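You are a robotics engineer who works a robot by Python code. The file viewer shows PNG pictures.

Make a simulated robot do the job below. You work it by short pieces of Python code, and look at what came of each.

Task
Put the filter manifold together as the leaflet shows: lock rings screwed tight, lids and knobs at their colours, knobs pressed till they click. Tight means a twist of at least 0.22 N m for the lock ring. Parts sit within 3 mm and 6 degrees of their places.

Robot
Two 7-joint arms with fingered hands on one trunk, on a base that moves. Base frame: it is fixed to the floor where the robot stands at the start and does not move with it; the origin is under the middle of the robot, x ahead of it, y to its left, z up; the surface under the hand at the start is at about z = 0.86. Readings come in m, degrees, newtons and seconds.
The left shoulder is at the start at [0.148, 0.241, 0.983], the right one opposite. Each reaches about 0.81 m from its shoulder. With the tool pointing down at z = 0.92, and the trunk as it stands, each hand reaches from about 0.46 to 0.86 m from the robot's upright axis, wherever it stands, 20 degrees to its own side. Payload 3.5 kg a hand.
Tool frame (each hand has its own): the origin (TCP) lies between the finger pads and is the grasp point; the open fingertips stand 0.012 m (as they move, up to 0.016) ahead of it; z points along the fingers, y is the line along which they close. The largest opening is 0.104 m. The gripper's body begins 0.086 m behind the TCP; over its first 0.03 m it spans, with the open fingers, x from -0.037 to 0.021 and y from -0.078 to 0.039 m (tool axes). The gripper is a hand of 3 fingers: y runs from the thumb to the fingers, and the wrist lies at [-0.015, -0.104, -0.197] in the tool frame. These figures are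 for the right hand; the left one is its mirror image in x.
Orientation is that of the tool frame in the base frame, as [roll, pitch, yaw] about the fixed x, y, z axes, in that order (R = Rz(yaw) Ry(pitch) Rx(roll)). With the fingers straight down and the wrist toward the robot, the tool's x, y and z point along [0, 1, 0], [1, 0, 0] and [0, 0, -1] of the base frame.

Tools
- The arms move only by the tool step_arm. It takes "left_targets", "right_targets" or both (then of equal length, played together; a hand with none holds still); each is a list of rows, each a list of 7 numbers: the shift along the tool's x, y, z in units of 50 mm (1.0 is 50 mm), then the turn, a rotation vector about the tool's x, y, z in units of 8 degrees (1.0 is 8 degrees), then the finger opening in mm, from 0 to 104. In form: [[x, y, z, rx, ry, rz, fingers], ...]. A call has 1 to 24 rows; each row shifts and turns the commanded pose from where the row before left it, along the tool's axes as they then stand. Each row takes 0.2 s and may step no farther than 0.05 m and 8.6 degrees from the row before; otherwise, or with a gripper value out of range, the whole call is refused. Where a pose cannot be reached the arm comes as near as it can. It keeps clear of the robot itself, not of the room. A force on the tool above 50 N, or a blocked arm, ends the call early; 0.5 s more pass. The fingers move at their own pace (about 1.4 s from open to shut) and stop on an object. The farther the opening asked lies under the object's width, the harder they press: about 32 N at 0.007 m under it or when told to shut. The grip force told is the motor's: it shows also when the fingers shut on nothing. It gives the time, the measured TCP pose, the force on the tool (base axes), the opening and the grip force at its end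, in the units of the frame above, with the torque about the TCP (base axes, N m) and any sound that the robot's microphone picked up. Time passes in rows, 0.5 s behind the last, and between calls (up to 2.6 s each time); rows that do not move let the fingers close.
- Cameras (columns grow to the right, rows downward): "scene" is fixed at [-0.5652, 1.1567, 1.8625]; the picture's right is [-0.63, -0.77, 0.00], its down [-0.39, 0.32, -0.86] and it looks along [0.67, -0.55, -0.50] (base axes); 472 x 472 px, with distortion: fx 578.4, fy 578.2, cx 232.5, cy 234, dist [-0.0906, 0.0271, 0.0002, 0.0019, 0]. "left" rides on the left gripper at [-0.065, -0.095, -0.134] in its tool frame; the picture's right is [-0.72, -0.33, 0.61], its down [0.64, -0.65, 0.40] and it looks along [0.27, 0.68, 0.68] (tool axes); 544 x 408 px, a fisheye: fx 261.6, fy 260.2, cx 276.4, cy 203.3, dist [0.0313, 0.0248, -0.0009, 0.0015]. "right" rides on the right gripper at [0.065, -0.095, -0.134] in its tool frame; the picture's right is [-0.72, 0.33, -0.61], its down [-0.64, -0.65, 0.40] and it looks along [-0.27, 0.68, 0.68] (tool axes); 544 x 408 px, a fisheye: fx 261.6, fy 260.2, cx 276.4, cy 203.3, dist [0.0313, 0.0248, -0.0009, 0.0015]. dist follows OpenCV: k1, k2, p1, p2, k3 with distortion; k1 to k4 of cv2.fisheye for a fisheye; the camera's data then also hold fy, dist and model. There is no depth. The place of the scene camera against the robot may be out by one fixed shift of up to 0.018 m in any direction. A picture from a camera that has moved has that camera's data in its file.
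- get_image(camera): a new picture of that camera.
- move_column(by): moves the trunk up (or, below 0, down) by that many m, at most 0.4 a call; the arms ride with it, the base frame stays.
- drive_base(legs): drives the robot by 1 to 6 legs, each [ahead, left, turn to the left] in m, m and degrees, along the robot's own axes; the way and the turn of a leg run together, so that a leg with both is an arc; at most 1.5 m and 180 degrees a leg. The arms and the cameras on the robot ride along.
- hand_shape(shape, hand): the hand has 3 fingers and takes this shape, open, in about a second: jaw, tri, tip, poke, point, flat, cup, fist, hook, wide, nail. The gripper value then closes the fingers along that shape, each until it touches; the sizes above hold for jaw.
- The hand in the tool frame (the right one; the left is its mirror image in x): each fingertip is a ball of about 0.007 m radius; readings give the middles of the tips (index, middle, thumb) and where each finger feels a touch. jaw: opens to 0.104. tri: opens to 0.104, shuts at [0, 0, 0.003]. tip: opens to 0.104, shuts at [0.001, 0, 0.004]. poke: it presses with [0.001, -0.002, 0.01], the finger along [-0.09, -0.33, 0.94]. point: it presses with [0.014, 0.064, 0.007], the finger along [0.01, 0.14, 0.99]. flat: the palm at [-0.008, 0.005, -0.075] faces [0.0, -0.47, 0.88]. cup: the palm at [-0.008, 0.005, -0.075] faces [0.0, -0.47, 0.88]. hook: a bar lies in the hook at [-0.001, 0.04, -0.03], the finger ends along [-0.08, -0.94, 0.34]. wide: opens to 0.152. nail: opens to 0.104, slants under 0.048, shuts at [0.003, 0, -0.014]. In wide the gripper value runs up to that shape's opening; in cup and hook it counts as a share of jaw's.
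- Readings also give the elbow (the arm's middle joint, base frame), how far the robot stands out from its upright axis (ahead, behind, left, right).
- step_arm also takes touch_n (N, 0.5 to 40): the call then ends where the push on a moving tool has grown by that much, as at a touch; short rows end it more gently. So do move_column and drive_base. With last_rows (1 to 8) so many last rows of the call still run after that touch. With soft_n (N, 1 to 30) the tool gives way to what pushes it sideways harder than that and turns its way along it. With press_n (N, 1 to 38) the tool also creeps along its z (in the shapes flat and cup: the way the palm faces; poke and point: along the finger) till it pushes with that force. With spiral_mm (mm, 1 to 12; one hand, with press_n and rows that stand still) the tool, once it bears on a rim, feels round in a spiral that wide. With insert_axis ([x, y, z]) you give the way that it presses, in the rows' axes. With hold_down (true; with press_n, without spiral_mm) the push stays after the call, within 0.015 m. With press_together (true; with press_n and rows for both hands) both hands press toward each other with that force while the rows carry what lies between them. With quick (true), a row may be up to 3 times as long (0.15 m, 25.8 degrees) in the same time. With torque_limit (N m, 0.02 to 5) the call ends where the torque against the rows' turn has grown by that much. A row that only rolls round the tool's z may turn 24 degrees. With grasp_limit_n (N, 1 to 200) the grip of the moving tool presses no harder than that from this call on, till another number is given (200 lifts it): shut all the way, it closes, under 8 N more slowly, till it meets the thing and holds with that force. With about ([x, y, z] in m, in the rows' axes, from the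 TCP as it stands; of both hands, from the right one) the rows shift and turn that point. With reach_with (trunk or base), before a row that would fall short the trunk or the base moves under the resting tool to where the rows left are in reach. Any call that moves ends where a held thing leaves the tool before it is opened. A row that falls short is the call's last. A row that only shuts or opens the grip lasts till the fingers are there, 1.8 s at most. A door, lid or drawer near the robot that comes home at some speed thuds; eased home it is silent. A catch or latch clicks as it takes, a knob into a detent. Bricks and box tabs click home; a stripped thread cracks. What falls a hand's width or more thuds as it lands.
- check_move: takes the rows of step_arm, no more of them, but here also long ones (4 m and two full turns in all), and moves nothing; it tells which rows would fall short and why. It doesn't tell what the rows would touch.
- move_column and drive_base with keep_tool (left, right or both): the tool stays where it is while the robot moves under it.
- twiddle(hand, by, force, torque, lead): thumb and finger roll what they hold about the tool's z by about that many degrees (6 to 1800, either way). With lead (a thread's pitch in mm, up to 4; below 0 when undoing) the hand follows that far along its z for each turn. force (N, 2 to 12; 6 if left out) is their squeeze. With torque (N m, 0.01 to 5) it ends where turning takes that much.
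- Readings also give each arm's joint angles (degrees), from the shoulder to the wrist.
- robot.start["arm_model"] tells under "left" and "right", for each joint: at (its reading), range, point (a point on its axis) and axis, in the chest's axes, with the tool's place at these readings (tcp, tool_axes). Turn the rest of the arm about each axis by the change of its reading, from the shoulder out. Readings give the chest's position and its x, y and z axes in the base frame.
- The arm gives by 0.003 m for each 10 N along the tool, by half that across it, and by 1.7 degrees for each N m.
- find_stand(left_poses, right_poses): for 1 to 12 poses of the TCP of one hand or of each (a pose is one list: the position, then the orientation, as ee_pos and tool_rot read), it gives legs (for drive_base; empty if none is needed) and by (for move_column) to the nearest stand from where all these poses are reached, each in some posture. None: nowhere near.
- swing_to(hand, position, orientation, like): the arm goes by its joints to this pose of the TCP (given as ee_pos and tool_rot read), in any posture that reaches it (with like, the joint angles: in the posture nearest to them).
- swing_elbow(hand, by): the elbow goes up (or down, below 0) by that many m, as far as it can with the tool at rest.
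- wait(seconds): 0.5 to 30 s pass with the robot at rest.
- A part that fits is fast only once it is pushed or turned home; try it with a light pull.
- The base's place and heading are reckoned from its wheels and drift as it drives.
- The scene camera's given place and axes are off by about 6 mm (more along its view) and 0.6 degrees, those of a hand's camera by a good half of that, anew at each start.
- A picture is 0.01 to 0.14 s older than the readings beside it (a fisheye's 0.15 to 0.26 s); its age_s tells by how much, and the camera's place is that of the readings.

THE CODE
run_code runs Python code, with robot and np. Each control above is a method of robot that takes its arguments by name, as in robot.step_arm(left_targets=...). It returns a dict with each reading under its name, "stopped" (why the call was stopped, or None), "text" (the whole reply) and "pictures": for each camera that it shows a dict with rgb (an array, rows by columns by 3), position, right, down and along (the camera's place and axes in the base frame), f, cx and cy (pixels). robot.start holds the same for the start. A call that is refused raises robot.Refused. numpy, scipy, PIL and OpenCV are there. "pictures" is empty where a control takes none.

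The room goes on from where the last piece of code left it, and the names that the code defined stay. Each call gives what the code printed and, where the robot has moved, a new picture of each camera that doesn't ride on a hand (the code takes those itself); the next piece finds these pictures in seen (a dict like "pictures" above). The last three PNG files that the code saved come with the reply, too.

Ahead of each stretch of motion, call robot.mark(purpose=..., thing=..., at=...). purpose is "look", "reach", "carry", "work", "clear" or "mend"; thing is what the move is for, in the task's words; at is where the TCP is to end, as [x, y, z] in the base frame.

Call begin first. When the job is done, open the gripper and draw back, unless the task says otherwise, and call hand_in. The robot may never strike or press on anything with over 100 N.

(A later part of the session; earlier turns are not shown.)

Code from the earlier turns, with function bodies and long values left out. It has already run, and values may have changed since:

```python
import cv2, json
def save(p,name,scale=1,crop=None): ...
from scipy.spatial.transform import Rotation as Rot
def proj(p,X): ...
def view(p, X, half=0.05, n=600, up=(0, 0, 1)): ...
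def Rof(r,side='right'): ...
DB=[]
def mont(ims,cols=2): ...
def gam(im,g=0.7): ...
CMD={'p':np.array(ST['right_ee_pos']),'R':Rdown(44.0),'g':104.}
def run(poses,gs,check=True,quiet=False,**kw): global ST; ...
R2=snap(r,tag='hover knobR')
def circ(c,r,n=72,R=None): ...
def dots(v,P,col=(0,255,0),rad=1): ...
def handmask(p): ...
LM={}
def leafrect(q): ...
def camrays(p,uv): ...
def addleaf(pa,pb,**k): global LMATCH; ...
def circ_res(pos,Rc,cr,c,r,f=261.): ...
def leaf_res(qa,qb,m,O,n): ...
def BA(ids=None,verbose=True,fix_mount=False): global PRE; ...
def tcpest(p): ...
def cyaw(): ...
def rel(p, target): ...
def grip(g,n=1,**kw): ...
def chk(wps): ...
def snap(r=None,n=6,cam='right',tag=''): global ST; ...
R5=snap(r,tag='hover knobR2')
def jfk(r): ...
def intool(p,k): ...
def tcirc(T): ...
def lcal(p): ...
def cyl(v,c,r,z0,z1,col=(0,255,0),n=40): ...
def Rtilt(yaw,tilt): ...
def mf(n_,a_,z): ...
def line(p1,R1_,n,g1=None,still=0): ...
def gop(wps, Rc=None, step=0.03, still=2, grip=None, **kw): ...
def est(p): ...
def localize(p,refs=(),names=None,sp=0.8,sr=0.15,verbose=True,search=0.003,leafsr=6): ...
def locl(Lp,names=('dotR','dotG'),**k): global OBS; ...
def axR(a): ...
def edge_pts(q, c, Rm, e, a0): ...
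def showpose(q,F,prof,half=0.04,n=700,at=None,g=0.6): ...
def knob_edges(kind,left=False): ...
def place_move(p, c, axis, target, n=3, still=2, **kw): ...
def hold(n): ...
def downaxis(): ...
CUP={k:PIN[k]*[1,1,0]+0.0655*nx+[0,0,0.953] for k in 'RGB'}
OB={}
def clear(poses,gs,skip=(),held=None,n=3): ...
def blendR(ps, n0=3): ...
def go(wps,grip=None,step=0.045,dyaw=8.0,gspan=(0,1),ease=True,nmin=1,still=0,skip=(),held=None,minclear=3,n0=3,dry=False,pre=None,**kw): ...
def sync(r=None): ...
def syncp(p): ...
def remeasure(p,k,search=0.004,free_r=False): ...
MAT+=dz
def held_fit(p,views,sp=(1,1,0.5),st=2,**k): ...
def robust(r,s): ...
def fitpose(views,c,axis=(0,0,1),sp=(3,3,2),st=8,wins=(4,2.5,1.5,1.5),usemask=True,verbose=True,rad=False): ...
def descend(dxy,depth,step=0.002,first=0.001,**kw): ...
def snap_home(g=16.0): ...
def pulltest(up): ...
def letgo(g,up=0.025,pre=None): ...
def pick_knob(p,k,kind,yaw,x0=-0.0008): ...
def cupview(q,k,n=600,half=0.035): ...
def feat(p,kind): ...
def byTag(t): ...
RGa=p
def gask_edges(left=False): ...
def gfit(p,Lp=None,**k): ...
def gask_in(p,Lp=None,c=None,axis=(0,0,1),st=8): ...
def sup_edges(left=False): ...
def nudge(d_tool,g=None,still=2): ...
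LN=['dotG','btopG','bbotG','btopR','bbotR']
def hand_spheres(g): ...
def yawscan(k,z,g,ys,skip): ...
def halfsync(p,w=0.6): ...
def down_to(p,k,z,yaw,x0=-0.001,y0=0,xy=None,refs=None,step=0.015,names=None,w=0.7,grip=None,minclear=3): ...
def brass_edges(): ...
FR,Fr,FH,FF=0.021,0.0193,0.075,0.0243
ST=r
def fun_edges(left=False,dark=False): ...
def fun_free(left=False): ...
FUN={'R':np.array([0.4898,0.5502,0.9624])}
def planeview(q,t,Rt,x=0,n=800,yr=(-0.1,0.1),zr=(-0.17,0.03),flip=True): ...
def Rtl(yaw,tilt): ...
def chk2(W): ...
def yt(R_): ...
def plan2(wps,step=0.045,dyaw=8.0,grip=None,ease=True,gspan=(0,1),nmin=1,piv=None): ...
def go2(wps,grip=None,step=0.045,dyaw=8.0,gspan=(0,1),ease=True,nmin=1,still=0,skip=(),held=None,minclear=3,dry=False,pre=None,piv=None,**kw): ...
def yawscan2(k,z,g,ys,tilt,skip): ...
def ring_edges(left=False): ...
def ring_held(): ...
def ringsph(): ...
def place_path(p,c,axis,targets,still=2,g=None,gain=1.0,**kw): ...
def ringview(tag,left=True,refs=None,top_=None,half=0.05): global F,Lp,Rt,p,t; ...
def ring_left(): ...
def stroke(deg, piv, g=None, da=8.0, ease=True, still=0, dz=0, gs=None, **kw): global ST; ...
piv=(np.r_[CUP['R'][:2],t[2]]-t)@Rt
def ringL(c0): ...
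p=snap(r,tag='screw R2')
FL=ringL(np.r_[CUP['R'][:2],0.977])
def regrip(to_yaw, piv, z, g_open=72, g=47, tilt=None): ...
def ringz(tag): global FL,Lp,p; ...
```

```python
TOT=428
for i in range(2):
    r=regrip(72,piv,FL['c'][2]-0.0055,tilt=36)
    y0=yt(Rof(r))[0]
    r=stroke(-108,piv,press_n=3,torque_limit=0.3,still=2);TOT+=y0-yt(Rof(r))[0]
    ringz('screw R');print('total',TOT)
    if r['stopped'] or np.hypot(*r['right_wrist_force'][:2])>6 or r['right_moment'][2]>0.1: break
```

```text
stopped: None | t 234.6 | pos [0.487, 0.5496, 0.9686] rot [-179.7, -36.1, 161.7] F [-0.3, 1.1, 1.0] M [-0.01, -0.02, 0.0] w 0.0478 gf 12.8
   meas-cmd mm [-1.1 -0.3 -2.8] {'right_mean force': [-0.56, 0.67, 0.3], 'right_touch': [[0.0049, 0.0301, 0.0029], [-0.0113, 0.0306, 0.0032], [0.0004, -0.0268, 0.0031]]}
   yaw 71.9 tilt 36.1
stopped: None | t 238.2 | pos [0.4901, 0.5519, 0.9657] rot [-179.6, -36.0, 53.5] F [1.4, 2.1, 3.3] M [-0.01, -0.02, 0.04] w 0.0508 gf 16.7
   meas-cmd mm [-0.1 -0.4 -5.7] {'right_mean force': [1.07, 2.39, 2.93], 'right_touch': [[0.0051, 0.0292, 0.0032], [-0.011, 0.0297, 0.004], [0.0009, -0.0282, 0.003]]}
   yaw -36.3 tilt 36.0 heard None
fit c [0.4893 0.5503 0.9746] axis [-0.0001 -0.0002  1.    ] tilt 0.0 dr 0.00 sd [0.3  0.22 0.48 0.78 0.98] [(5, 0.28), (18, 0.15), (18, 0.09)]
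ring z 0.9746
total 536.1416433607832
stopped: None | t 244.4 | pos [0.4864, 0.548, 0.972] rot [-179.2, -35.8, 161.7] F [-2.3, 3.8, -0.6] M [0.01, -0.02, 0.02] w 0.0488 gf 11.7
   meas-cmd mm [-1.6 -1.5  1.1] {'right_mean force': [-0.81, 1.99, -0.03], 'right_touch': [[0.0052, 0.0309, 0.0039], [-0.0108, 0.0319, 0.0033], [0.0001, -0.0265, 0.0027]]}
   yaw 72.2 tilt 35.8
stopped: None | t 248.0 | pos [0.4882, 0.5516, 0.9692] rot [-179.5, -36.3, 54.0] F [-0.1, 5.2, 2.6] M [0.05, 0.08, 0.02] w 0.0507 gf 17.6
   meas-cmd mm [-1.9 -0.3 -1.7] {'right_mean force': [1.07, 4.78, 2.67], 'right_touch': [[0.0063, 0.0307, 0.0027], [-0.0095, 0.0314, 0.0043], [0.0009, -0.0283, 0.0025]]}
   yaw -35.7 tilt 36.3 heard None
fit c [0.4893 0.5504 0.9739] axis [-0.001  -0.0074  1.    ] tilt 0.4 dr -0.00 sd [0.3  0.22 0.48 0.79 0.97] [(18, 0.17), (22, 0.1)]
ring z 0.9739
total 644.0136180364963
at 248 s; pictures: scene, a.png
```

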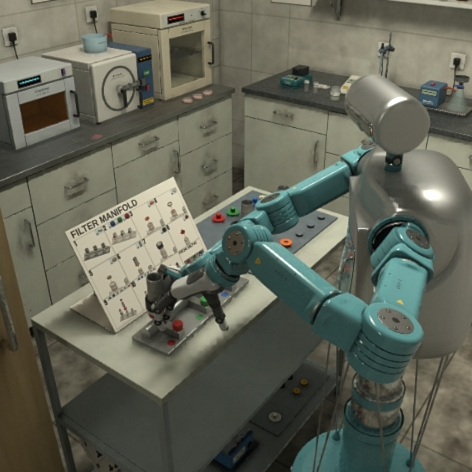

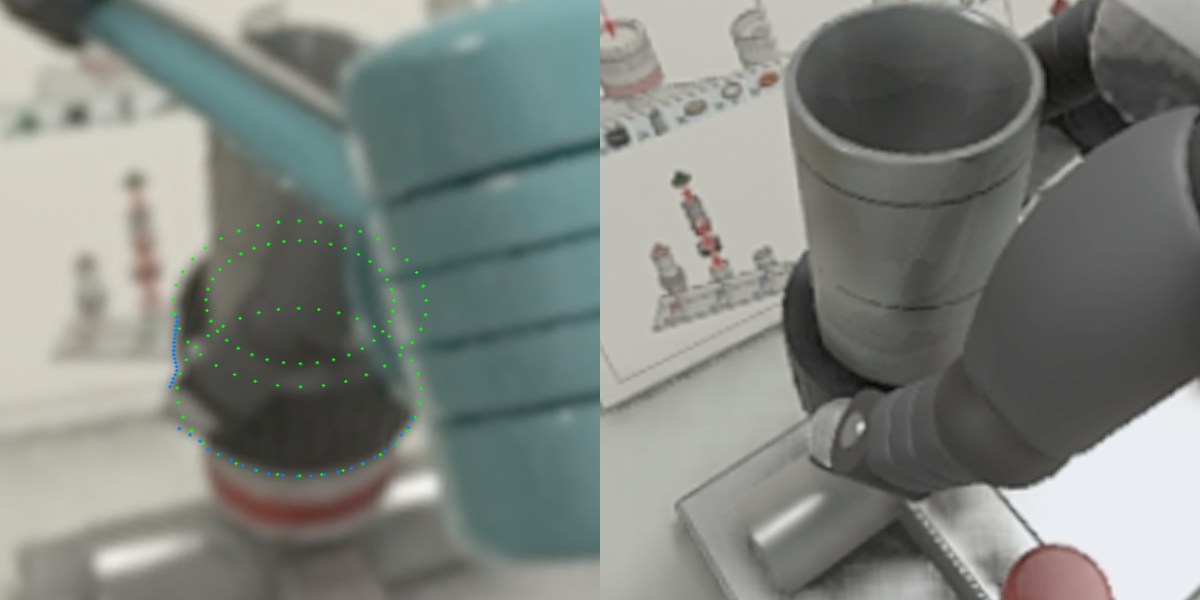

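```python
def funloc(p,k):
    # where the tool really is, from the funnel's rim
    p.pop('d',None);q=est(p);top_=np.r_[CUP[k][:2],FUN[k][2]+FH]
    G=fitpose([(q,[('c',Fr,0,0,75,'lum',-1),('c',FR,0,225,60,'any'),('c',Fr,0,150,50,'lum',-1),('s',FR,-0.04,-0.004,-1,'any')],0.35)],top_,sp=(3,3,3),st=0.3,wins=(9,6,4,2.5,1.5),usemask=False,verbose=False)
    t,Rt=tcpest(p);e=G['c']-top_;print('funloc err',(e*1000).round(1),[int(m[5].sum()) for m in G['M']]);return t-e,Rt,G
ims=[]
for q in DB[106:]:
    if q['cam']=='right':
        t_,R_,G=funloc(q,'R');print(q['id'],q['tag'],'pivot-cup',((t_+R_@piv-np.r_[CUP['R'][:2],0.97])*1000).round(1))
        ims.append(showpose(est(q),G,[(FR,0)],0.035,300))
save(mont(ims,5),'a.png')
```

```text
funloc err [ 0.8  0.1 -0.7] [24, 12, 14, 29]
106 ring touch R pivot-cup [-0.2 -0.6  4.7]
funloc err [-1.  -0.7 -1.2] [25, 18, 9, 29]
108 screw R1 pivot-cup [-0.1  0.1  2.9]
funloc err [-0.6 -1.7  0.8] [25, 15, 16, 29]
110 screw R2 pivot-cup [0.2 0.1 2. ]
funloc err [ 1.3  0.6 -1.3] [23, 19, 15, 28]
112 regrip R1 pivot-cup [-1.1 -1.1  2.1]
funloc err [-1.5 -1.3  0. ] [25, 16, 12, 29]
114 screw R3 pivot-cup [ 0.4  0.7 -0.8]
funloc err [ 0.2 -1.   0.7] [25, 17, 12, 29]
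116 screw R4 pivot-cup [ 0.9  0.2 -0.2]
funloc err [ 0.1 -1.1  0.7] [25, 18, 12, 29]
118 screw R5 pivot-cup [ 0.6  1.  -1.7]
funloc err [ 0.1 -1.1 -0.9] [25, 14, 11, 30]
120 screw R pivot-cup [ 0.4  0.6 -3.4]
funloc err [-0.8 -2.  -0. ] [25, 20, 10, 29]
122 screw R pivot-cup [-0.5  1.2 -0.8]
at 248 s; pictures: a.png
```

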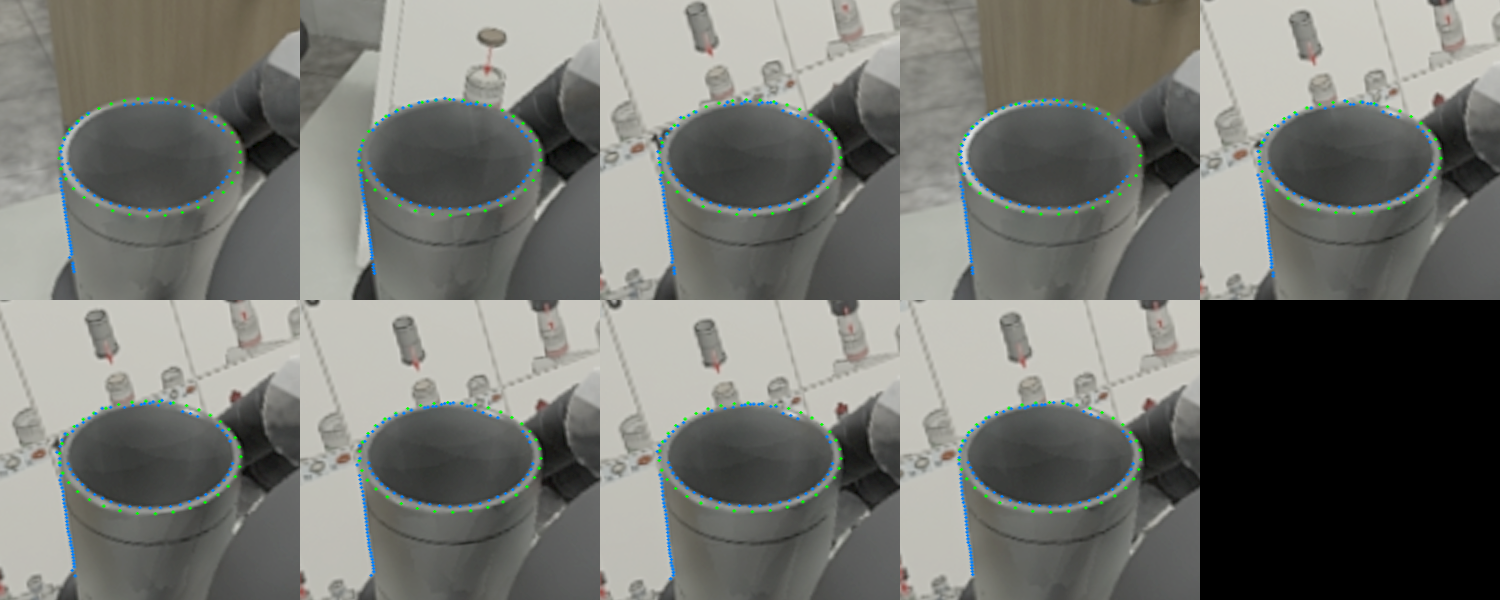

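```python
def regrip(to_yaw,piv,dz,g_open=72,g=47,tilt=None,kF=0.0003,dxy=(0,0)):
    y0,t0=yt(CMD['R']);c=CMD['p']+CMD['R']@piv;F_=np.array(ST.get('right_mean force',ST['right_wrist_force']))
    rel=np.r_[kF*F_[:2],0.0006*max(0,F_[2])];deg=to_yaw-y0;n=int(np.ceil(abs(deg)/8.3))+1;w=np.ones(n);w[0]=0.55;w[-1]=0.45;u=np.cumsum(w)/w.sum()
    dt=0 if tilt is None else tilt-t0
    ps=[(CMD['p']+rel,CMD['R'].copy())]*2;gs=[58.,68.]
    for i,x in enumerate(u):
        R_=Rot.from_euler('z',deg*x,degrees=True).as_matrix()@CMD['R']@Rot.from_euler('y',dt*x,degrees=True).as_matrix()
        ps.append((c+rel+np.r_[dxy,dz]*x-R_@piv,R_));gs.append(float(g_open if i<n-1 else g_open-4))
    ps+=[ps[-1]]*4;gs+=[62.,55.,float(g),float(g)]
    r=run(ps,gs);print('   yaw %.1f tilt %.1f'%yt(Rof(r)));return r
for i in range(2):
    t_,R_,G=funloc(p,'R');dz=np.clip(FL['c'][2]-0.0062-(t_+R_@piv)[2],-0.003,0.003);print('dz',dz)
    r=regrip(72,piv,dz,tilt=36)
    y0=yt(Rof(r))[0]
    r=stroke(-108,piv,press_n=3,torque_limit=0.3,still=2);TOT+=y0-yt(Rof(r))[0]
    ringz('screw R');print('total',TOT)
    if r['stopped'] or np.hypot(*r['right_wrist_force'][:2])>6 or r['right_moment'][2]>0.1: break
```

```text
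funloc err [-0.8 -2.  -0. ] [25, 20, 10, 29]
dz -0.0015066423754218627
stopped: None | t 253.7 | pos [0.487, 0.549, 0.9663] rot [-179.1, -35.9, 161.2] F [0.5, 2.0, 0.5] M [-0.08, 0.02, 0.01] w 0.0481 gf 9.9
   meas-cmd mm [ 0.6 -1.7 -3. ] {'right_mean force': [-0.09, 0.63, -0.01], 'right_touch': [[0.0052, 0.0308, 0.0035], [-0.0112, 0.0318, 0.0041], [-0.0004, -0.0272, 0.0029]]}
   yaw 71.7 tilt 35.9
stopped: None | t 257.3 | pos [0.4898, 0.5521, 0.9658] rot [-179.6, -35.8, 53.7] F [2.2, 2.2, 4.4] M [0.03, 0.05, 0.05] w 0.0507 gf 16.4
   meas-cmd mm [ 1.3 -0.9 -3.5] {'right_mean force': [1.88, 1.27, 2.67], 'right_touch': [[0.0055, 0.0297, 0.0027], [-0.0112, 0.0312, 0.004], [0.002, -0.0279, 0.0031]]}
   yaw -36.1 tilt 35.8 heard None
fit c [0.4893 0.5504 0.9732] axis [-0.001  -0.0021  1.    ] tilt 0.1 dr -0.00 sd [0.3  0.23 0.49 0.8  0.99] [(3, 0.52), (18, 0.12), (18, 0.11)]
ring z 0.9732
total 751.807396068883
funloc err [ 0.7 -1.6 -0.2] [25, 18, 9, 30]
dz 0.0011487187253902409
stopped: None | t 263.1 | pos [0.4878, 0.5497, 0.9665] rot [-179.1, -36.0, 161.1] F [-0.4, 1.1, 0.5] M [0.02, 0.02, 0.02] w 0.0473 gf 11.8
   meas-cmd mm [-0.4 -0.4 -2.1] {'right_mean force': [-0.64, -0.19, -0.18], 'right_touch': [[0.0064, 0.0291, 0.0043], [-0.0102, 0.0304, 0.0044], [0.0001, -0.0287, 0.0028]]}
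   yaw 71.6 tilt 36.0
stopped: None | t 266.7 | pos [0.4921, 0.5514, 0.9647] rot [-179.6, -35.7, 53.4] F [1.8, 1.0, 2.9] M [-0.03, -0.05, 0.05] w 0.0507 gf 17.3
   meas-cmd mm [ 1.7 -1.1 -3.9] {'right_mean force': [3.4, 0.98, 3.54], 'right_touch': [[0.0059, 0.0276, 0.0042], [-0.01, 0.0289, 0.0046], [0.0001, -0.029, 0.0011]]}
   yaw -36.4 tilt 35.7 heard None
fit c [0.4893 0.5504 0.9725] axis [-0.0004 -0.0033  1.    ] tilt 0.2 dr -0.00 sd [0.3  0.23 0.5  0.81 0.99] [(18, 0.14), (18, 0.11)]
ring z 0.9725
total 859.8030122889403
at 267 s; pictures: scene, a.png
```

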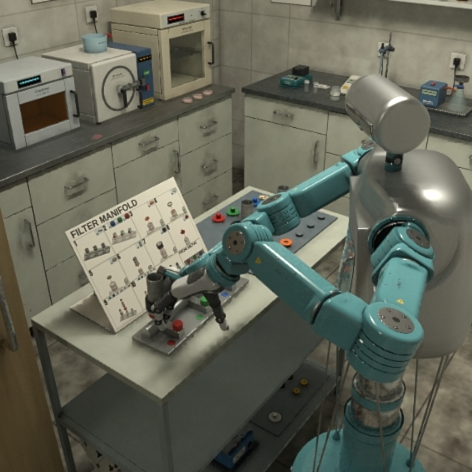

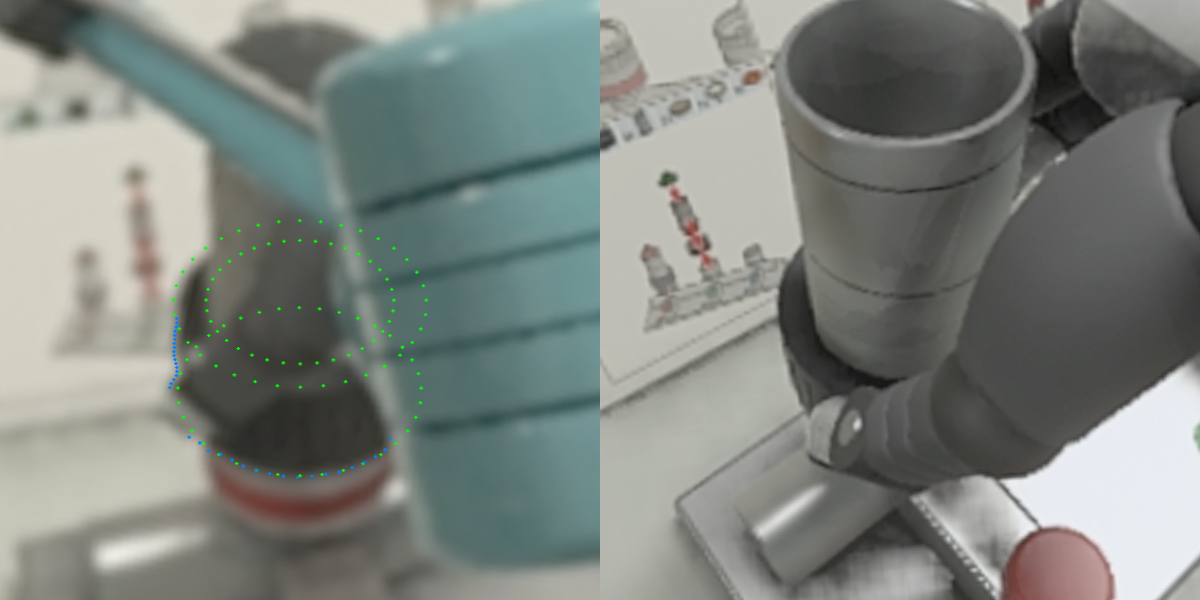

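```python
for i in range(2):
    t_,R_,G=funloc(p,'R');dz=np.clip(FL['c'][2]-0.0058-(t_+R_@piv)[2],-0.003,0.003);print('dz',dz)
    r=regrip(72,piv,dz,tilt=37)
    y0=yt(Rof(r))[0]
    r=stroke(-108,piv,press_n=3,torque_limit=0.3,still=2);TOT+=y0-yt(Rof(r))[0]
    ringz('screw R');print('total',TOT)
    if r['stopped'] or np.hypot(*r['right_wrist_force'][:2])>6 or r['right_moment'][2]>0.1: break
```

```text
funloc err [ 2.1 -1.6 -0.6] [25, 20, 9, 30]
dz 0.0015226877763883095
stopped: None | t 272.9 | pos [0.4862, 0.5487, 0.9675] rot [-179.4, -37.0, 161.9] F [0.1, 1.0, -0.2] M [0.05, -0.03, -0.04] w 0.0475 gf 11.0
   meas-cmd mm [-4.8 -0.6 -0.9] {'right_mean force': [-0.6, 0.45, 0.07], 'right_touch': [[0.0046, 0.0305, 0.0027], [-0.0107, 0.0299, 0.0039], [-0.0001, -0.028, 0.002]]}
   yaw 72.3 tilt 37.0
stopped: stopped in row 11 (right hand): the torque grew by the amount asked; the commanded pose is now the measured one | t 275.6 | pos [0.4888, 0.5528, 0.9671] rot [-179.5, -37.3, 91.4] F [-0.5, 1.2, 0.4] M [-0.02, -0.05, 0.11] w 0.0508 gf 17.3
   meas-cmd mm [-4.3  1.1 -1.3] {'right_touch': [[0.0046, 0.029, 0.0029], [-0.0112, 0.0297, 0.0038], [-0.0013, -0.0286, 0.0012]], 'stopped in row 11 (right hand)': 'the torque grew by the amount asked; the commanded pose is now the measured one'}
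   yaw 1.7 tilt 37.3 heard None
fit c [0.4893 0.5502 0.972 ] axis [-0.0034  0.0069  1.    ] tilt 0.4 dr -0.00 sd [0.3  0.22 0.51 0.7  0.96] [(6, 0.1), (18, 0.09), (22, 0.14)]
ring z 0.9720
total 930.3611106545723
at 276 s; pictures: scene, a.png
```

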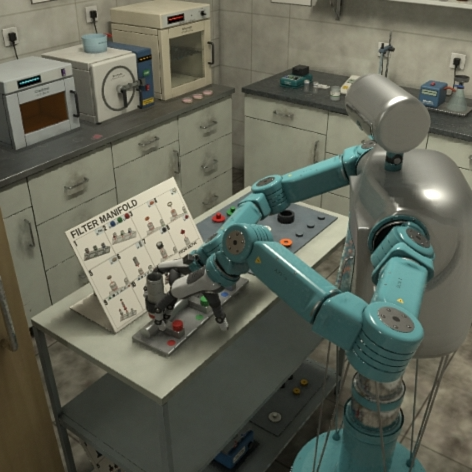

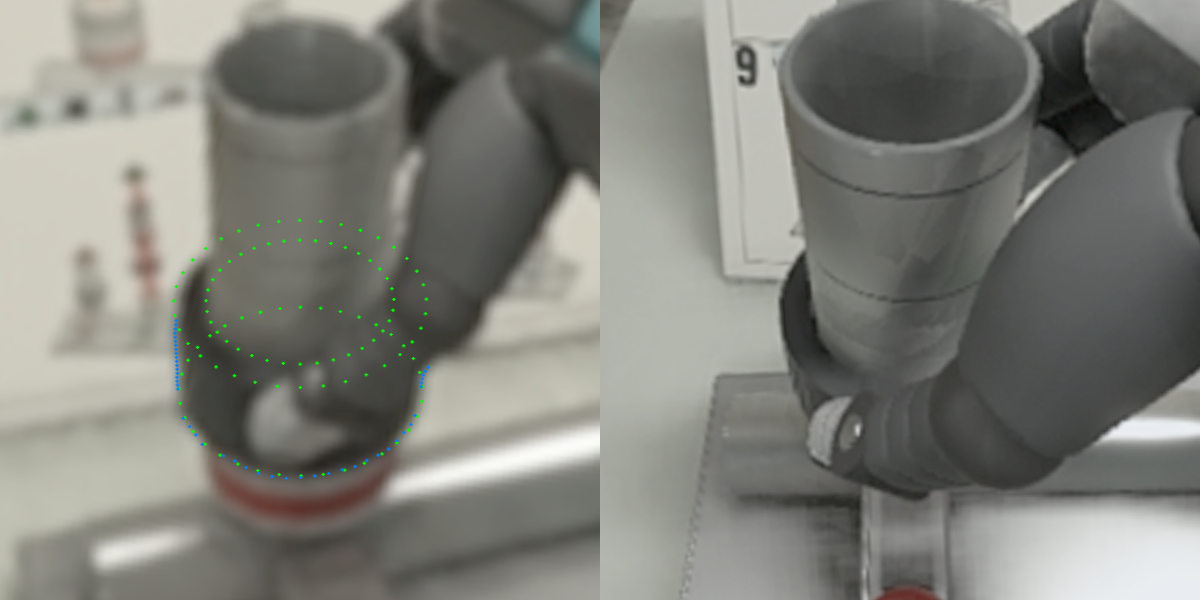

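```python
r=stroke(-4,piv,da=1.4,ease=False,torque_limit=0.3,still=2)
print(r['right_moment'],r.get('right_mean force'),[k for k in r if 'mean' in k])
```

```text
stopped: stopped in row 5 (right hand): the torque grew by the amount asked; the commanded pose is now the measured one | t 277.6 | pos [0.4888, 0.553, 0.9672] rot [-179.7, -37.3, 88.3] F [0.2, -0.2, -0.5] M [-0.02, -0.03, 0.37] w 0.0509 gf 16.8
   meas-cmd mm [-0.1  0.1  0.1] {'right_mean force': [0.22, 1.08, 0.81], 'right_touch': [[0.0037, 0.0285, 0.0026], [-0.0113, 0.0306, 0.0036], [-0.0011, -0.0282, 0.0024]], 'stopped in row 5 (right hand)': 'the torque grew by the amount asked; the commanded pose is now the measured one'}
   yaw -1.5 tilt 37.3 heard None
[-0.02, -0.03, 0.37] [0.22, 1.08, 0.81] ['left_mean force', 'right_mean force']
at 278 s; pictures: scene
```

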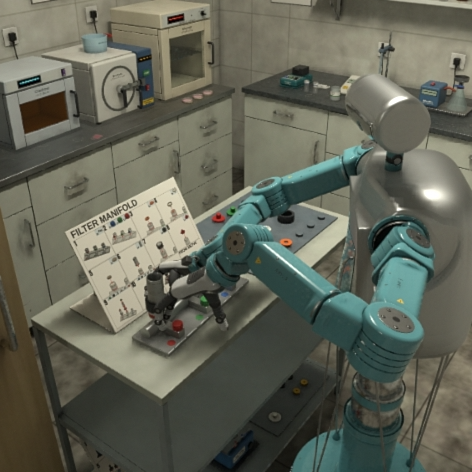

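```python
best=[]
for q in DB:
    if q.get('cam')!='right': continue
    for k in ['lidR','lidG','lidB']:
        e=est(q);X=np.r_[OB[k][:2],0.88];D=np.linalg.norm(X-e['position']);uv=proj(e,X)
        if (X-e['position'])@e['along']>0 and 30<uv[0]<510 and 30<uv[1]<385 and handmask(q)[int(uv[1]),int(uv[0])]==0: best.append((round(float(D),3),q['id'],k))
best=sorted(best)[:12];print(best,{k:LM.get(k) for k in ['lidR','lidG','lidB']})
ims=[]
for D,i,k in best:
    v=view(est(DB[i]),np.r_[OB[k][:2],0.88],0.04,380);v['rgb']=gam(v,0.6).copy();cv2.putText(v['rgb'],'%d %s'%(i,k),(5,20),0,0.6,(255,255,0),1);ims.append(v)
save(mont(ims,4),'a.png')
```

```text
[(0.277, 29, 'lidG'), (0.277, 30, 'lidG'), (0.297, 72, 'lidB'), (0.298, 71, 'lidB'), (0.317, 70, 'lidB'), (0.346, 74, 'lidB'), (0.361, 2, 'lidR'), (0.364, 60, 'lidR'), (0.365, 59, 'lidR'), (0.365, 61, 'lidR'), (0.381, 28, 'lidB'), (0.382, 57, 'lidR')] {'lidR': None, 'lidG': None, 'lidB': None}
at 278 s; pictures: a.png
```

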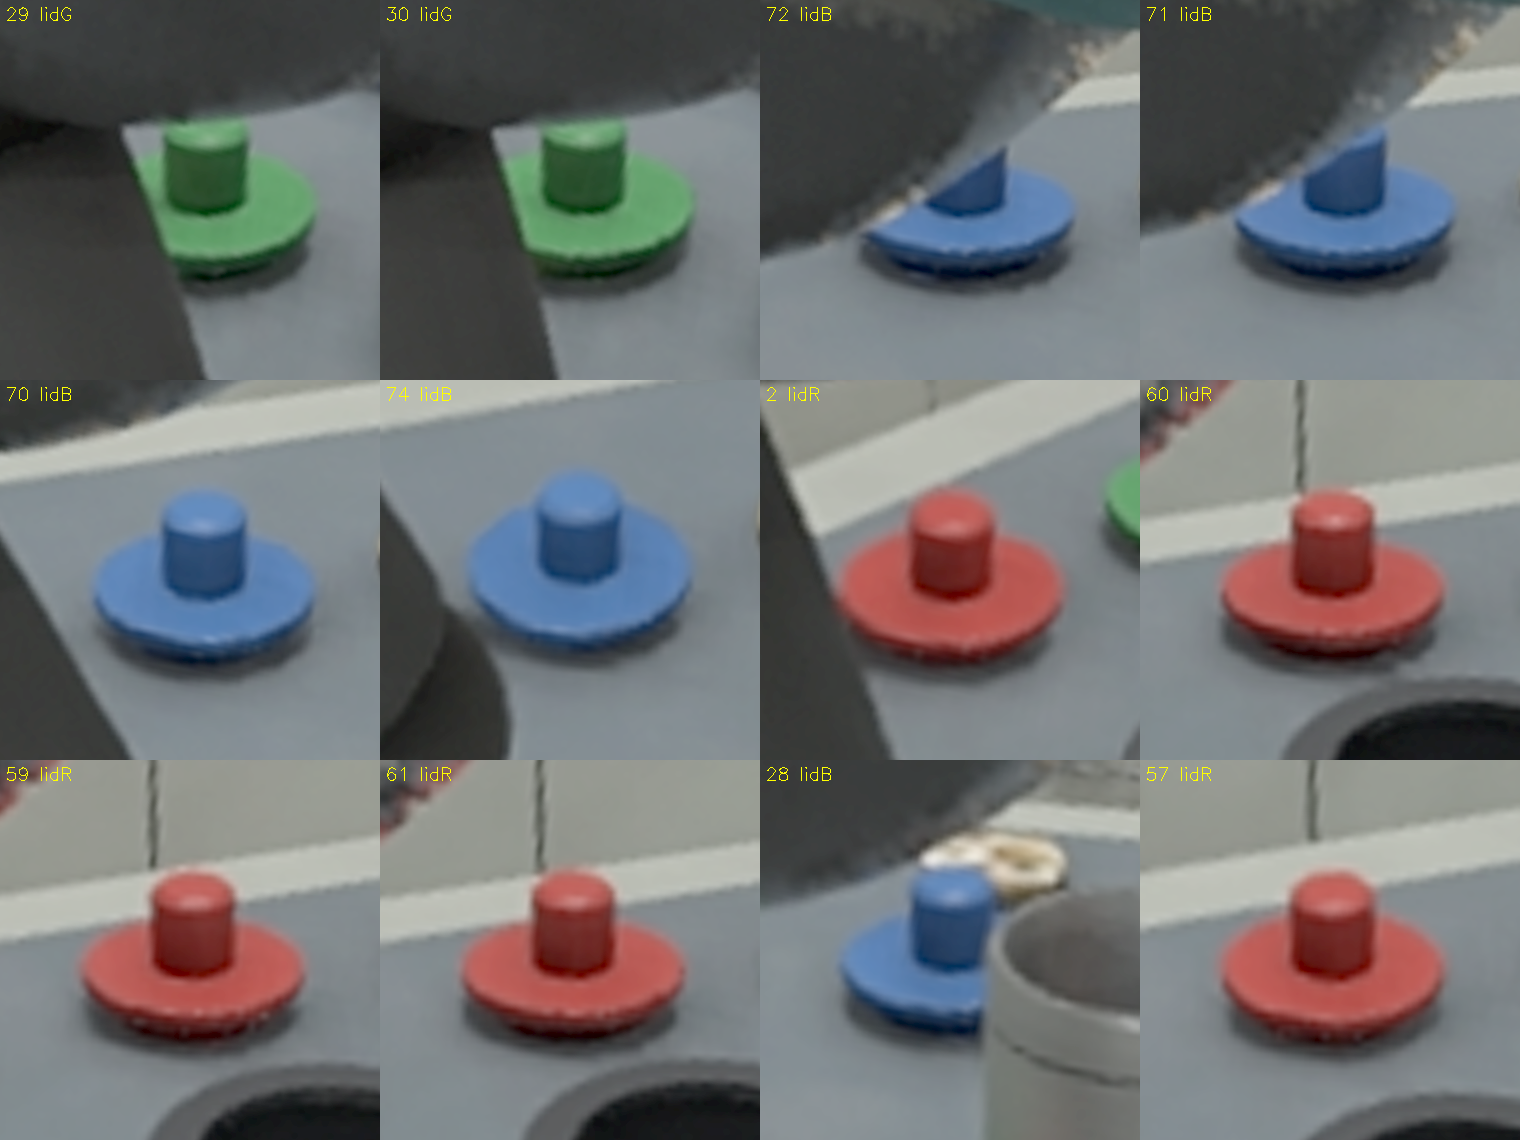

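```python
def sil_pts(q,X,col):
    # outline of the coloured blob near X, as sub-pixel rays
    v=view(q,X,0.036,288);im=v['rgb'].astype(float)
    i={'R':0,'G':1,'B':2}[col];o=[j for j in range(3) if j!=i]
    s=(im[...,i]-0.5*(im[...,o[0]]+im[...,o[1]]))/(im.sum(-1)+30)
    return v,s
ims=[]
for i,k in [(2,'R'),(57,'R'),(60,'R'),(96,'R'),(70,'B'),(74,'B'),(83,'B'),(29,'G')]:
    q=est(DB[i]);c=np.r_[OB['lid'+k][:2],MAT]
    v=view(q,c+[0,0,0.014],0.034,380);v['rgb']=gam(v,0.6).copy()
    for r_,h in [(0.0187,0),(0.0233,0.0105),(0.0087,0.0105),(0.0087,0.0275)]: dots(v,circ(c+[0,0,h],r_,24),(255,255,0))
    ims.append(v)
save(mont(ims,4),'a.png')
```

```text
at 278 s; pictures: a.png
```

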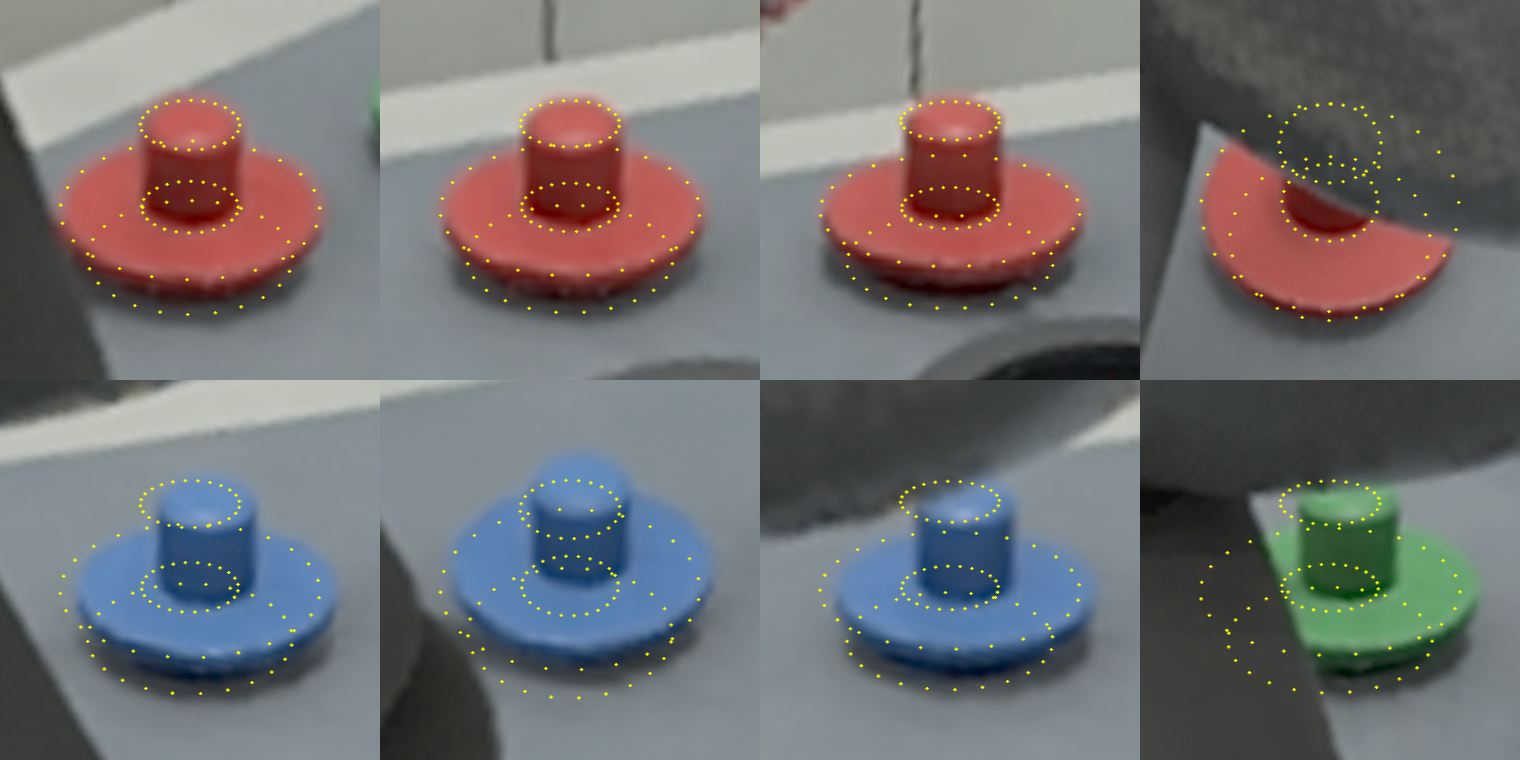

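```python
def lid_edges(k): 
    col={'R':'red','G':'green','B':'blue'}[k]
    return [('c',LR,0,180,115,col),('c',LR,0,0,60,'lum'),('c',LK,0,0,65,'lum',-1),('s',LK,0.004,0.013,1,'any'),('s',LK,0.004,0.013,-1,'any')]
LR,LK=0.0235,0.0088
LID={}
for k,ids,c0 in [('R',[2,57,60,96],(0.8607,0.0543)),('B',[70,74,83,28],(0.873,-0.127)),('G',[29,2,57,60],(0.868,-0.0185))]:
    F=fitpose([(est(DB[i]),lid_edges(k),0.4) for i in ids],np.r_[c0,0.8775],sp=(4,4,3),st=0.1,wins=(3,2,1.5,1.2),rad=True);LID[k]=F['c']
ims=[]
for i,k in [(2,'R'),(57,'R'),(60,'R'),(96,'R'),(70,'B'),(74,'B'),(83,'B'),(29,'G')]:
    q=est(DB[i]);c=LID[k]
    v=view(q,c+[0,0,0.003],0.034,380);v['rgb']=gam(v,0.6).copy()
    for r_,h in [(0.017,MAT-c[2]),(LR,0),(LK,0),(LK-0.001,0.017)]: dots(v,circ(c+[0,0,h],r_,24),(255,255,0))
    ims.append(v)
save(mont(ims,4),'a.png')
```

```text
fit c [0.861  0.0537 0.8768] axis [-0.0005  0.0001  1.    ] tilt 0.0 dr -0.21 sd [0.21 0.09 0.16 0.1  0.1 ] [(22, 0.11), (17, 0.31), (21, 0.18), (7, 0.18), (7, 0.11), (30, 0.1), (20, 0.18), (21, 0.18), (7, 0.26), (7, 0.11), (32, 0.09), (20, 0.19), (21, 0.26), (7, 0.1), (7, 0.11), (7, 0.11), (20, 0.1), (20, 0.09), (3, 0.32)]
fit c [ 0.8701 -0.1265  0.8766] axis [-0.0002 -0.0001  1.    ] tilt 0.0 dr -0.24 sd [0.22 0.11 0.15 0.1  0.1 ] [(30, 0.18), (20, 0.25), (21, 0.1), (7, 0.31), (7, 0.17), (11, 0.42), (7, 0.43), (7, 0.43), (32, 0.19), (20, 0.29), (21, 0.19), (7, 0.01), (7, 0.19), (16, 0.01), (13, 0.19), (21, 0.36), (7, 0.31), (7, 0.18)]
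fit c [ 0.8641 -0.0155  0.8771] axis [-0.      0.0001  1.    ] tilt 0.0 dr -0.26 sd [0.37 0.29 0.24 0.1  0.1 ] [(12, 0.4), (11, 0.47), (7, 0.33), (3, 0.01), (31, 0.14), (20, 0.26), (21, 0.06), (7, 0.19), (7, 0.31), (16, 0.07), (11, 0.15), (13, 0.21), (7, 0.1), (16, 0.09), (8, 0.1), (5, 0.22), (7, 0.0)]
at 278 s; pictures: a.png
```

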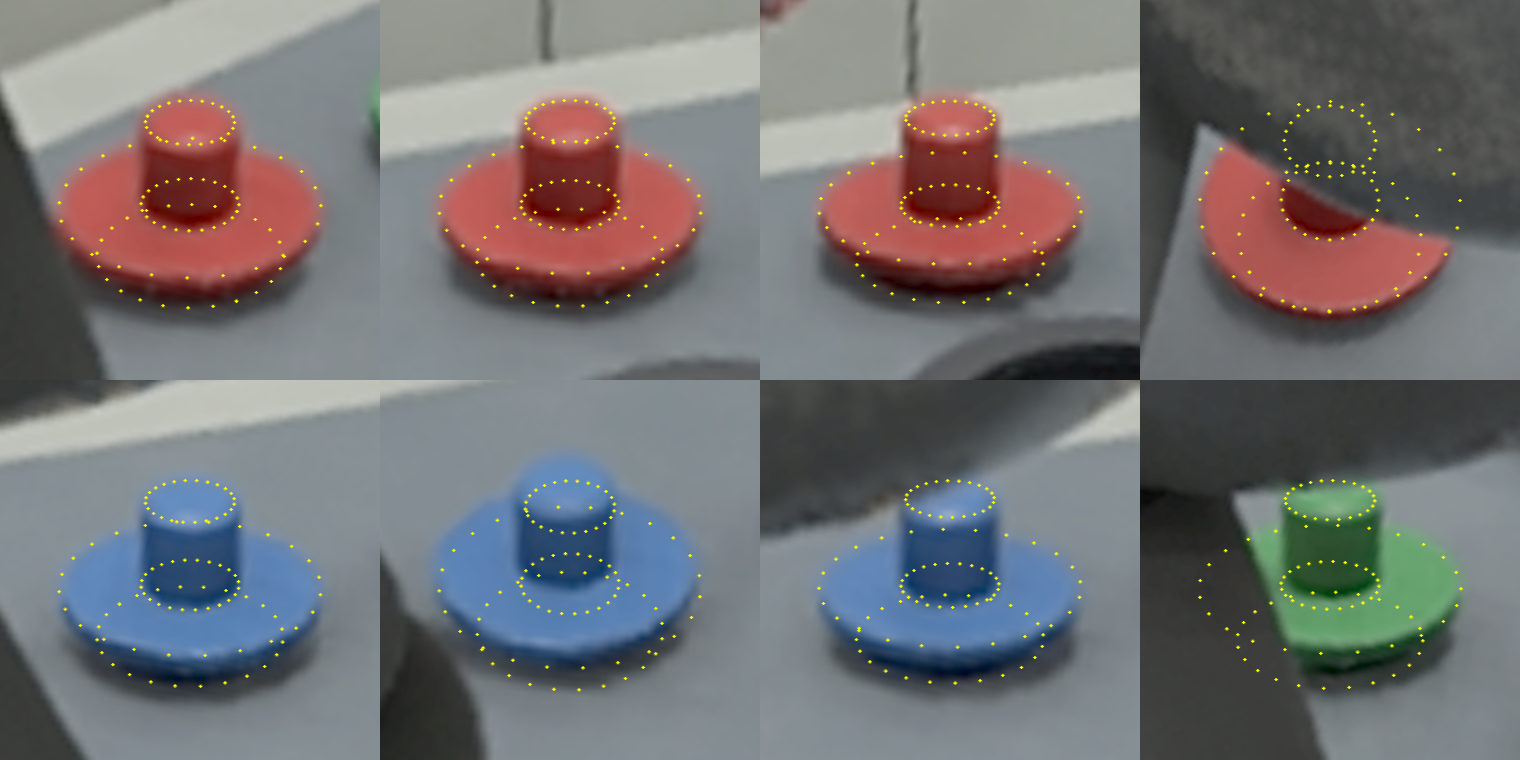

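```python
LR,LK=0.0233,0.0086
for k in 'RGB': OB['lid'+k]=[LID[k][0],LID[k][1],0.0235,0.86,0.878];OB['lk'+k]=[LID[k][0],LID[k][1],0.009,0.86,0.895]
OB['funR']=[CUP['R'][0],CUP['R'][1],0.0215,0.96,1.038];OB['ringR']=[CUP['R'][0],CUP['R'][1],0.0295,0.942,0.971]
yawscan2(LID['R'],0.892,40,range(-40,41,20),0,['lidR','lkR'])
c=CMD['p']+CMD['R']@piv;L=LID['R'];print(c,yt(CMD['R']))
W=[(c[0],c[1]-0.012,c[2]+0.010,0,37),(c[0]+0.003,c[1]-0.055,1.0,0,36),(0.57,0.33,1.04,0,24),(0.77,0.11,1.01,0,7),(L[0]-0.008,L[1]+0.004,0.955,0,0),(L[0],L[1],0.935,0,0),(L[0],L[1],0.922,0,0)]
g0=CMD['g'];CMD['g']=74;go2(W,grip=40,gspan=(0.35,0.9),piv=piv,dry=True);CMD['g']=g0
```

```text
-40 {'lidG': (16.2, 0, 5)} | ok
-20 {} | ok
0 {} | ok
20 {} | ok
40 {} | ok
[0.4897 0.5513 0.9671] (np.float64(-1.5182024286482667), np.float64(37.30037860179893))
rows 17 clearance {'cupR': (11.6, 0, 10), 'funR': (14.2, 0, 13), 'ringR': (7.5, 0, 10)}
None
at 278 s; pictures: scene
```

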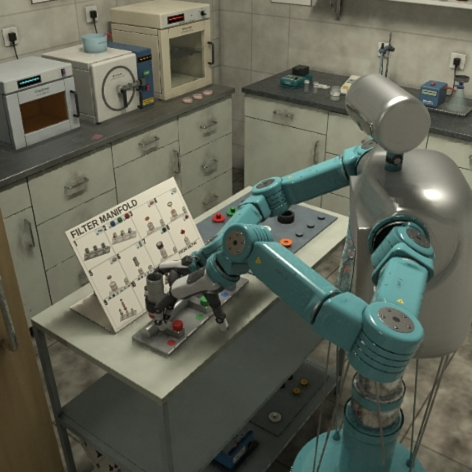

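```python
robot.mark(purpose='clear',thing='lock ring',at=[0.492,0.496,1.0])
c0=CMD['p'].copy();Rc=CMD['R'].copy()
r=run([(c0,Rc)]*3,[54.,64.,74.],check=False)
robot.mark(purpose='reach',thing='red lid',at=[0.861,0.054,0.892])
r=go2(W,grip=40,gspan=(0.35,0.9),piv=piv,still=2)
p=snap(r,tag='hover lidR');localize(p,[R5,R2,RGa])
F=fitpose([(est(p),lid_edges('R'),0.35)],LID['R'],sp=(2,2,1),st=0.1,wins=(4,2.5,1.5,1.2))
t,Rt=tcpest(p);print('lid in tool',(F['c']-t)@Rt*1000)
LPROF=[(LR,0),(LK,0.001),(LK-0.001,0.018)]
a=showpose(est(p),F,LPROF,0.05,600);b=view(est(p),F['c'],0.05,600)
Lp=snap(cam='left',n=10);locl(Lp,LN);FL=ringL(np.r_[CUP['R'][:2],0.972]);c_=view(est(Lp),np.r_[CUP['R'][:2],0.985],0.07,600)
save(mont([a,gam(b,0.6),gam(c_,0.7)],3),'a.png')
```

```text
stopped: None | t 279.2 | pos [0.4887, 0.5532, 0.9672] rot [-179.6, -37.3, 87.6] F [-0.1, 0.1, 0.6] M [0.01, -0.03, -0.02] w 0.0734 gf 0.0
   meas-cmd mm [-0.1  0.2  0. ] {'right_mean force': [0.41, 0.36, -0.14]}
rows 17 clearance {'cupR': (11.6, 0, 10), 'funR': (14.2, 0, 13), 'ringR': (7.5, 0, 10)}
stopped: None | t 283.1 | pos [0.8554, 0.0478, 0.9202] rot [-179.7, -0.1, 89.2] F [-0.7, 1.0, 0.4] M [-0.01, 0.03, -0.02] w 0.0394 gf 0.0
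   meas-cmd mm [-4.6 -7.4 -0.9] {'right_mean force': [0.31, 0.05, -0.8]}
loc right 130 [0. 0. 0. 0. 0. 0.] sd [0.8  0.8  0.8  0.15 0.15 0.22] [] []
fit c [0.8614 0.0519 0.877 ] axis [ 0.     -0.0002  1.    ] tilt 0.0 dr -0.00 sd [0.31 0.17 0.53 0.1  0.1 ] [(26, 0.1), (18, 0.1), (21, 0.1), (6, 0.08), (5, 0.17)]
lid in tool [ 4.1158  6.1371 43.2205]
loc left 131 [-0.33  1.21  0.16  0.06 -0.03  0.06] sd [0.49 0.84 0.63 0.06 0.06 0.07] [('dotG', 0.3), ('btopG', 0.6), ('bbotG', 0.7), ('btopR', 0.4), ('bbotR', 0.3)] [(34, 0.1)]
fit c [0.4893 0.5503 0.9718] axis [-0.0023  0.0025  1.    ] tilt 0.2 dr -0.00 sd [0.3  0.2  0.49 0.69 0.96] [(18, 0.1), (18, 0.1), (21, 0.1)]
at 283 s; pictures: scene, a.png
```

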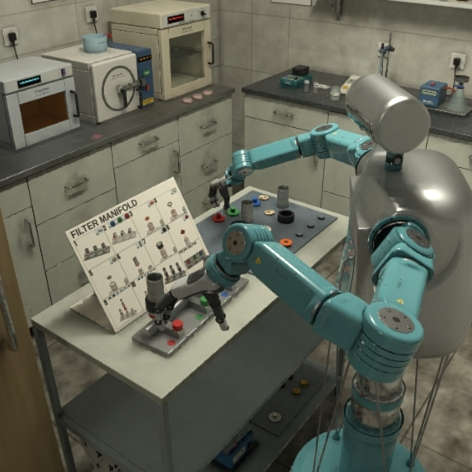

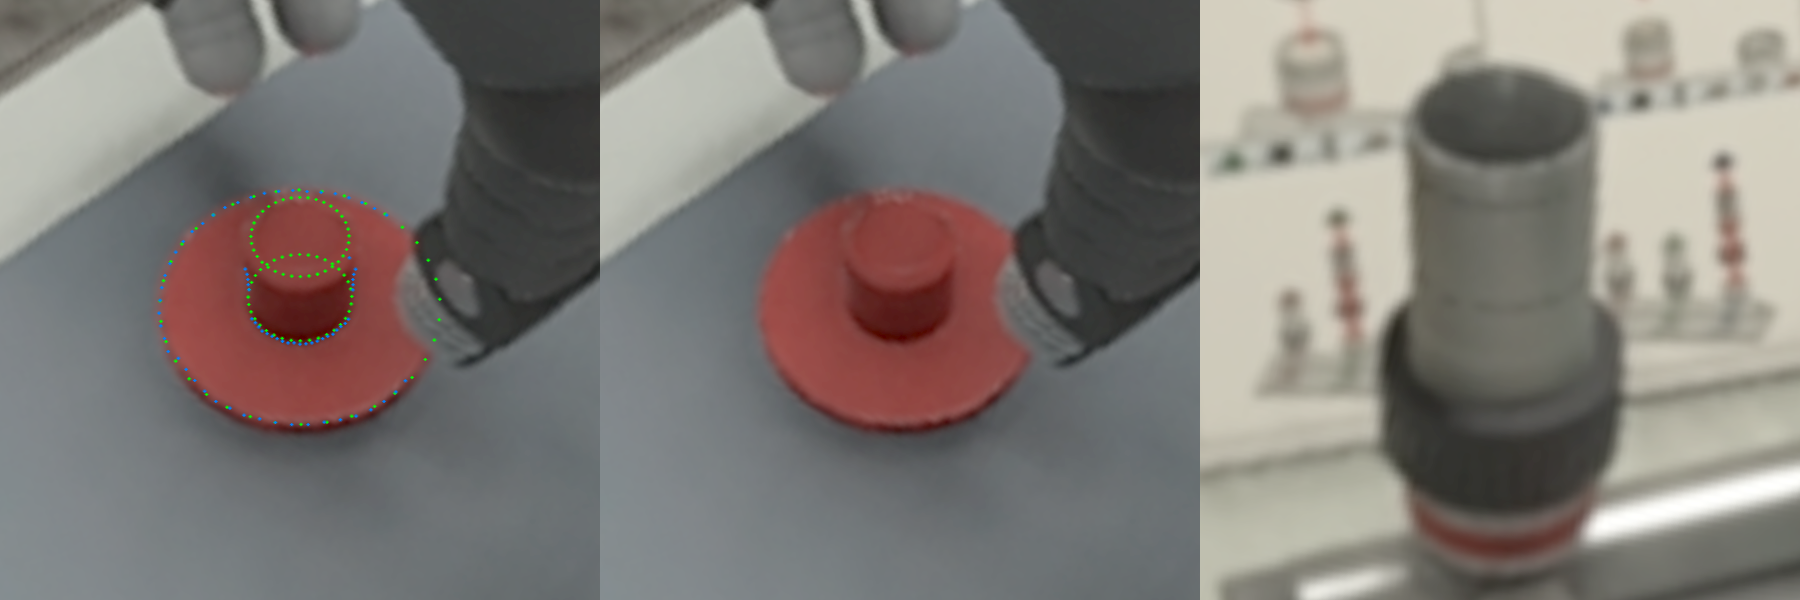

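```python
def lid_edges(k): 
    col={'R':'red','G':'green','B':'blue'}[k]
    return [('c',LR,0,180,115,col),('c',LR,0,0,60,'lum'),('c',LK,0,0,65,'lum',-1),('s',LK,0.004,0.011,1,'any'),('s',LK,0.004,0.011,-1,'any')]
LK=0.0088;LPROF=[(LR,0),(LK,0),(LK-0.002,0.017)]
syncp(p);L=F['c'].copy();pl=np.array([-0.002,0.0005,0])
r=go2([(L[0],L[1],0.910,0,0),(L[0],L[1],L[2]+0.0145,0,0)],piv=pl,step=0.012,skip=['lidR','lkR'],still=2,grip=36)
p=snap(r,tag='at lidR')
F=fitpose([(est(p),lid_edges('R'),0.35)],L,sp=(2,2,1.5),st=0.1,wins=(4,2.5,1.5,1.2))
t,Rt=tcpest(p);print('lid in tool',(F['c']-t)@Rt*1000)
a=showpose(est(p),F,LPROF,0.05,600);b=view(est(p),F['c'],0.05,600)
save(mont([a,gam(b,0.6)]),'a.png')
```

```text
rows 4 clearance {}
stopped: None | t 284.4 | pos [0.8588, 0.0571, 0.8907] rot [179.8, 0.0, 90.1] F [0.0, -0.1, -0.8] M [0.01, -0.03, 0.0] w 0.0361 gf 0.0
   meas-cmd mm [-2.1  3.2 -0.8] {'right_mean force': [-0.18, 0.13, 0.21]}
fit c [0.861  0.0541 0.8771] axis [-0.      0.0001  1.    ] tilt 0.0 dr 0.00 sd [0.62 0.29 0.85 0.1  0.1 ] [(12, 0.1), (10, 0.25), (15, 0.1), (3, 0.37)]
lid in tool [-3.0114  2.1232 13.6411]
at 284 s; pictures: scene, a.png
```

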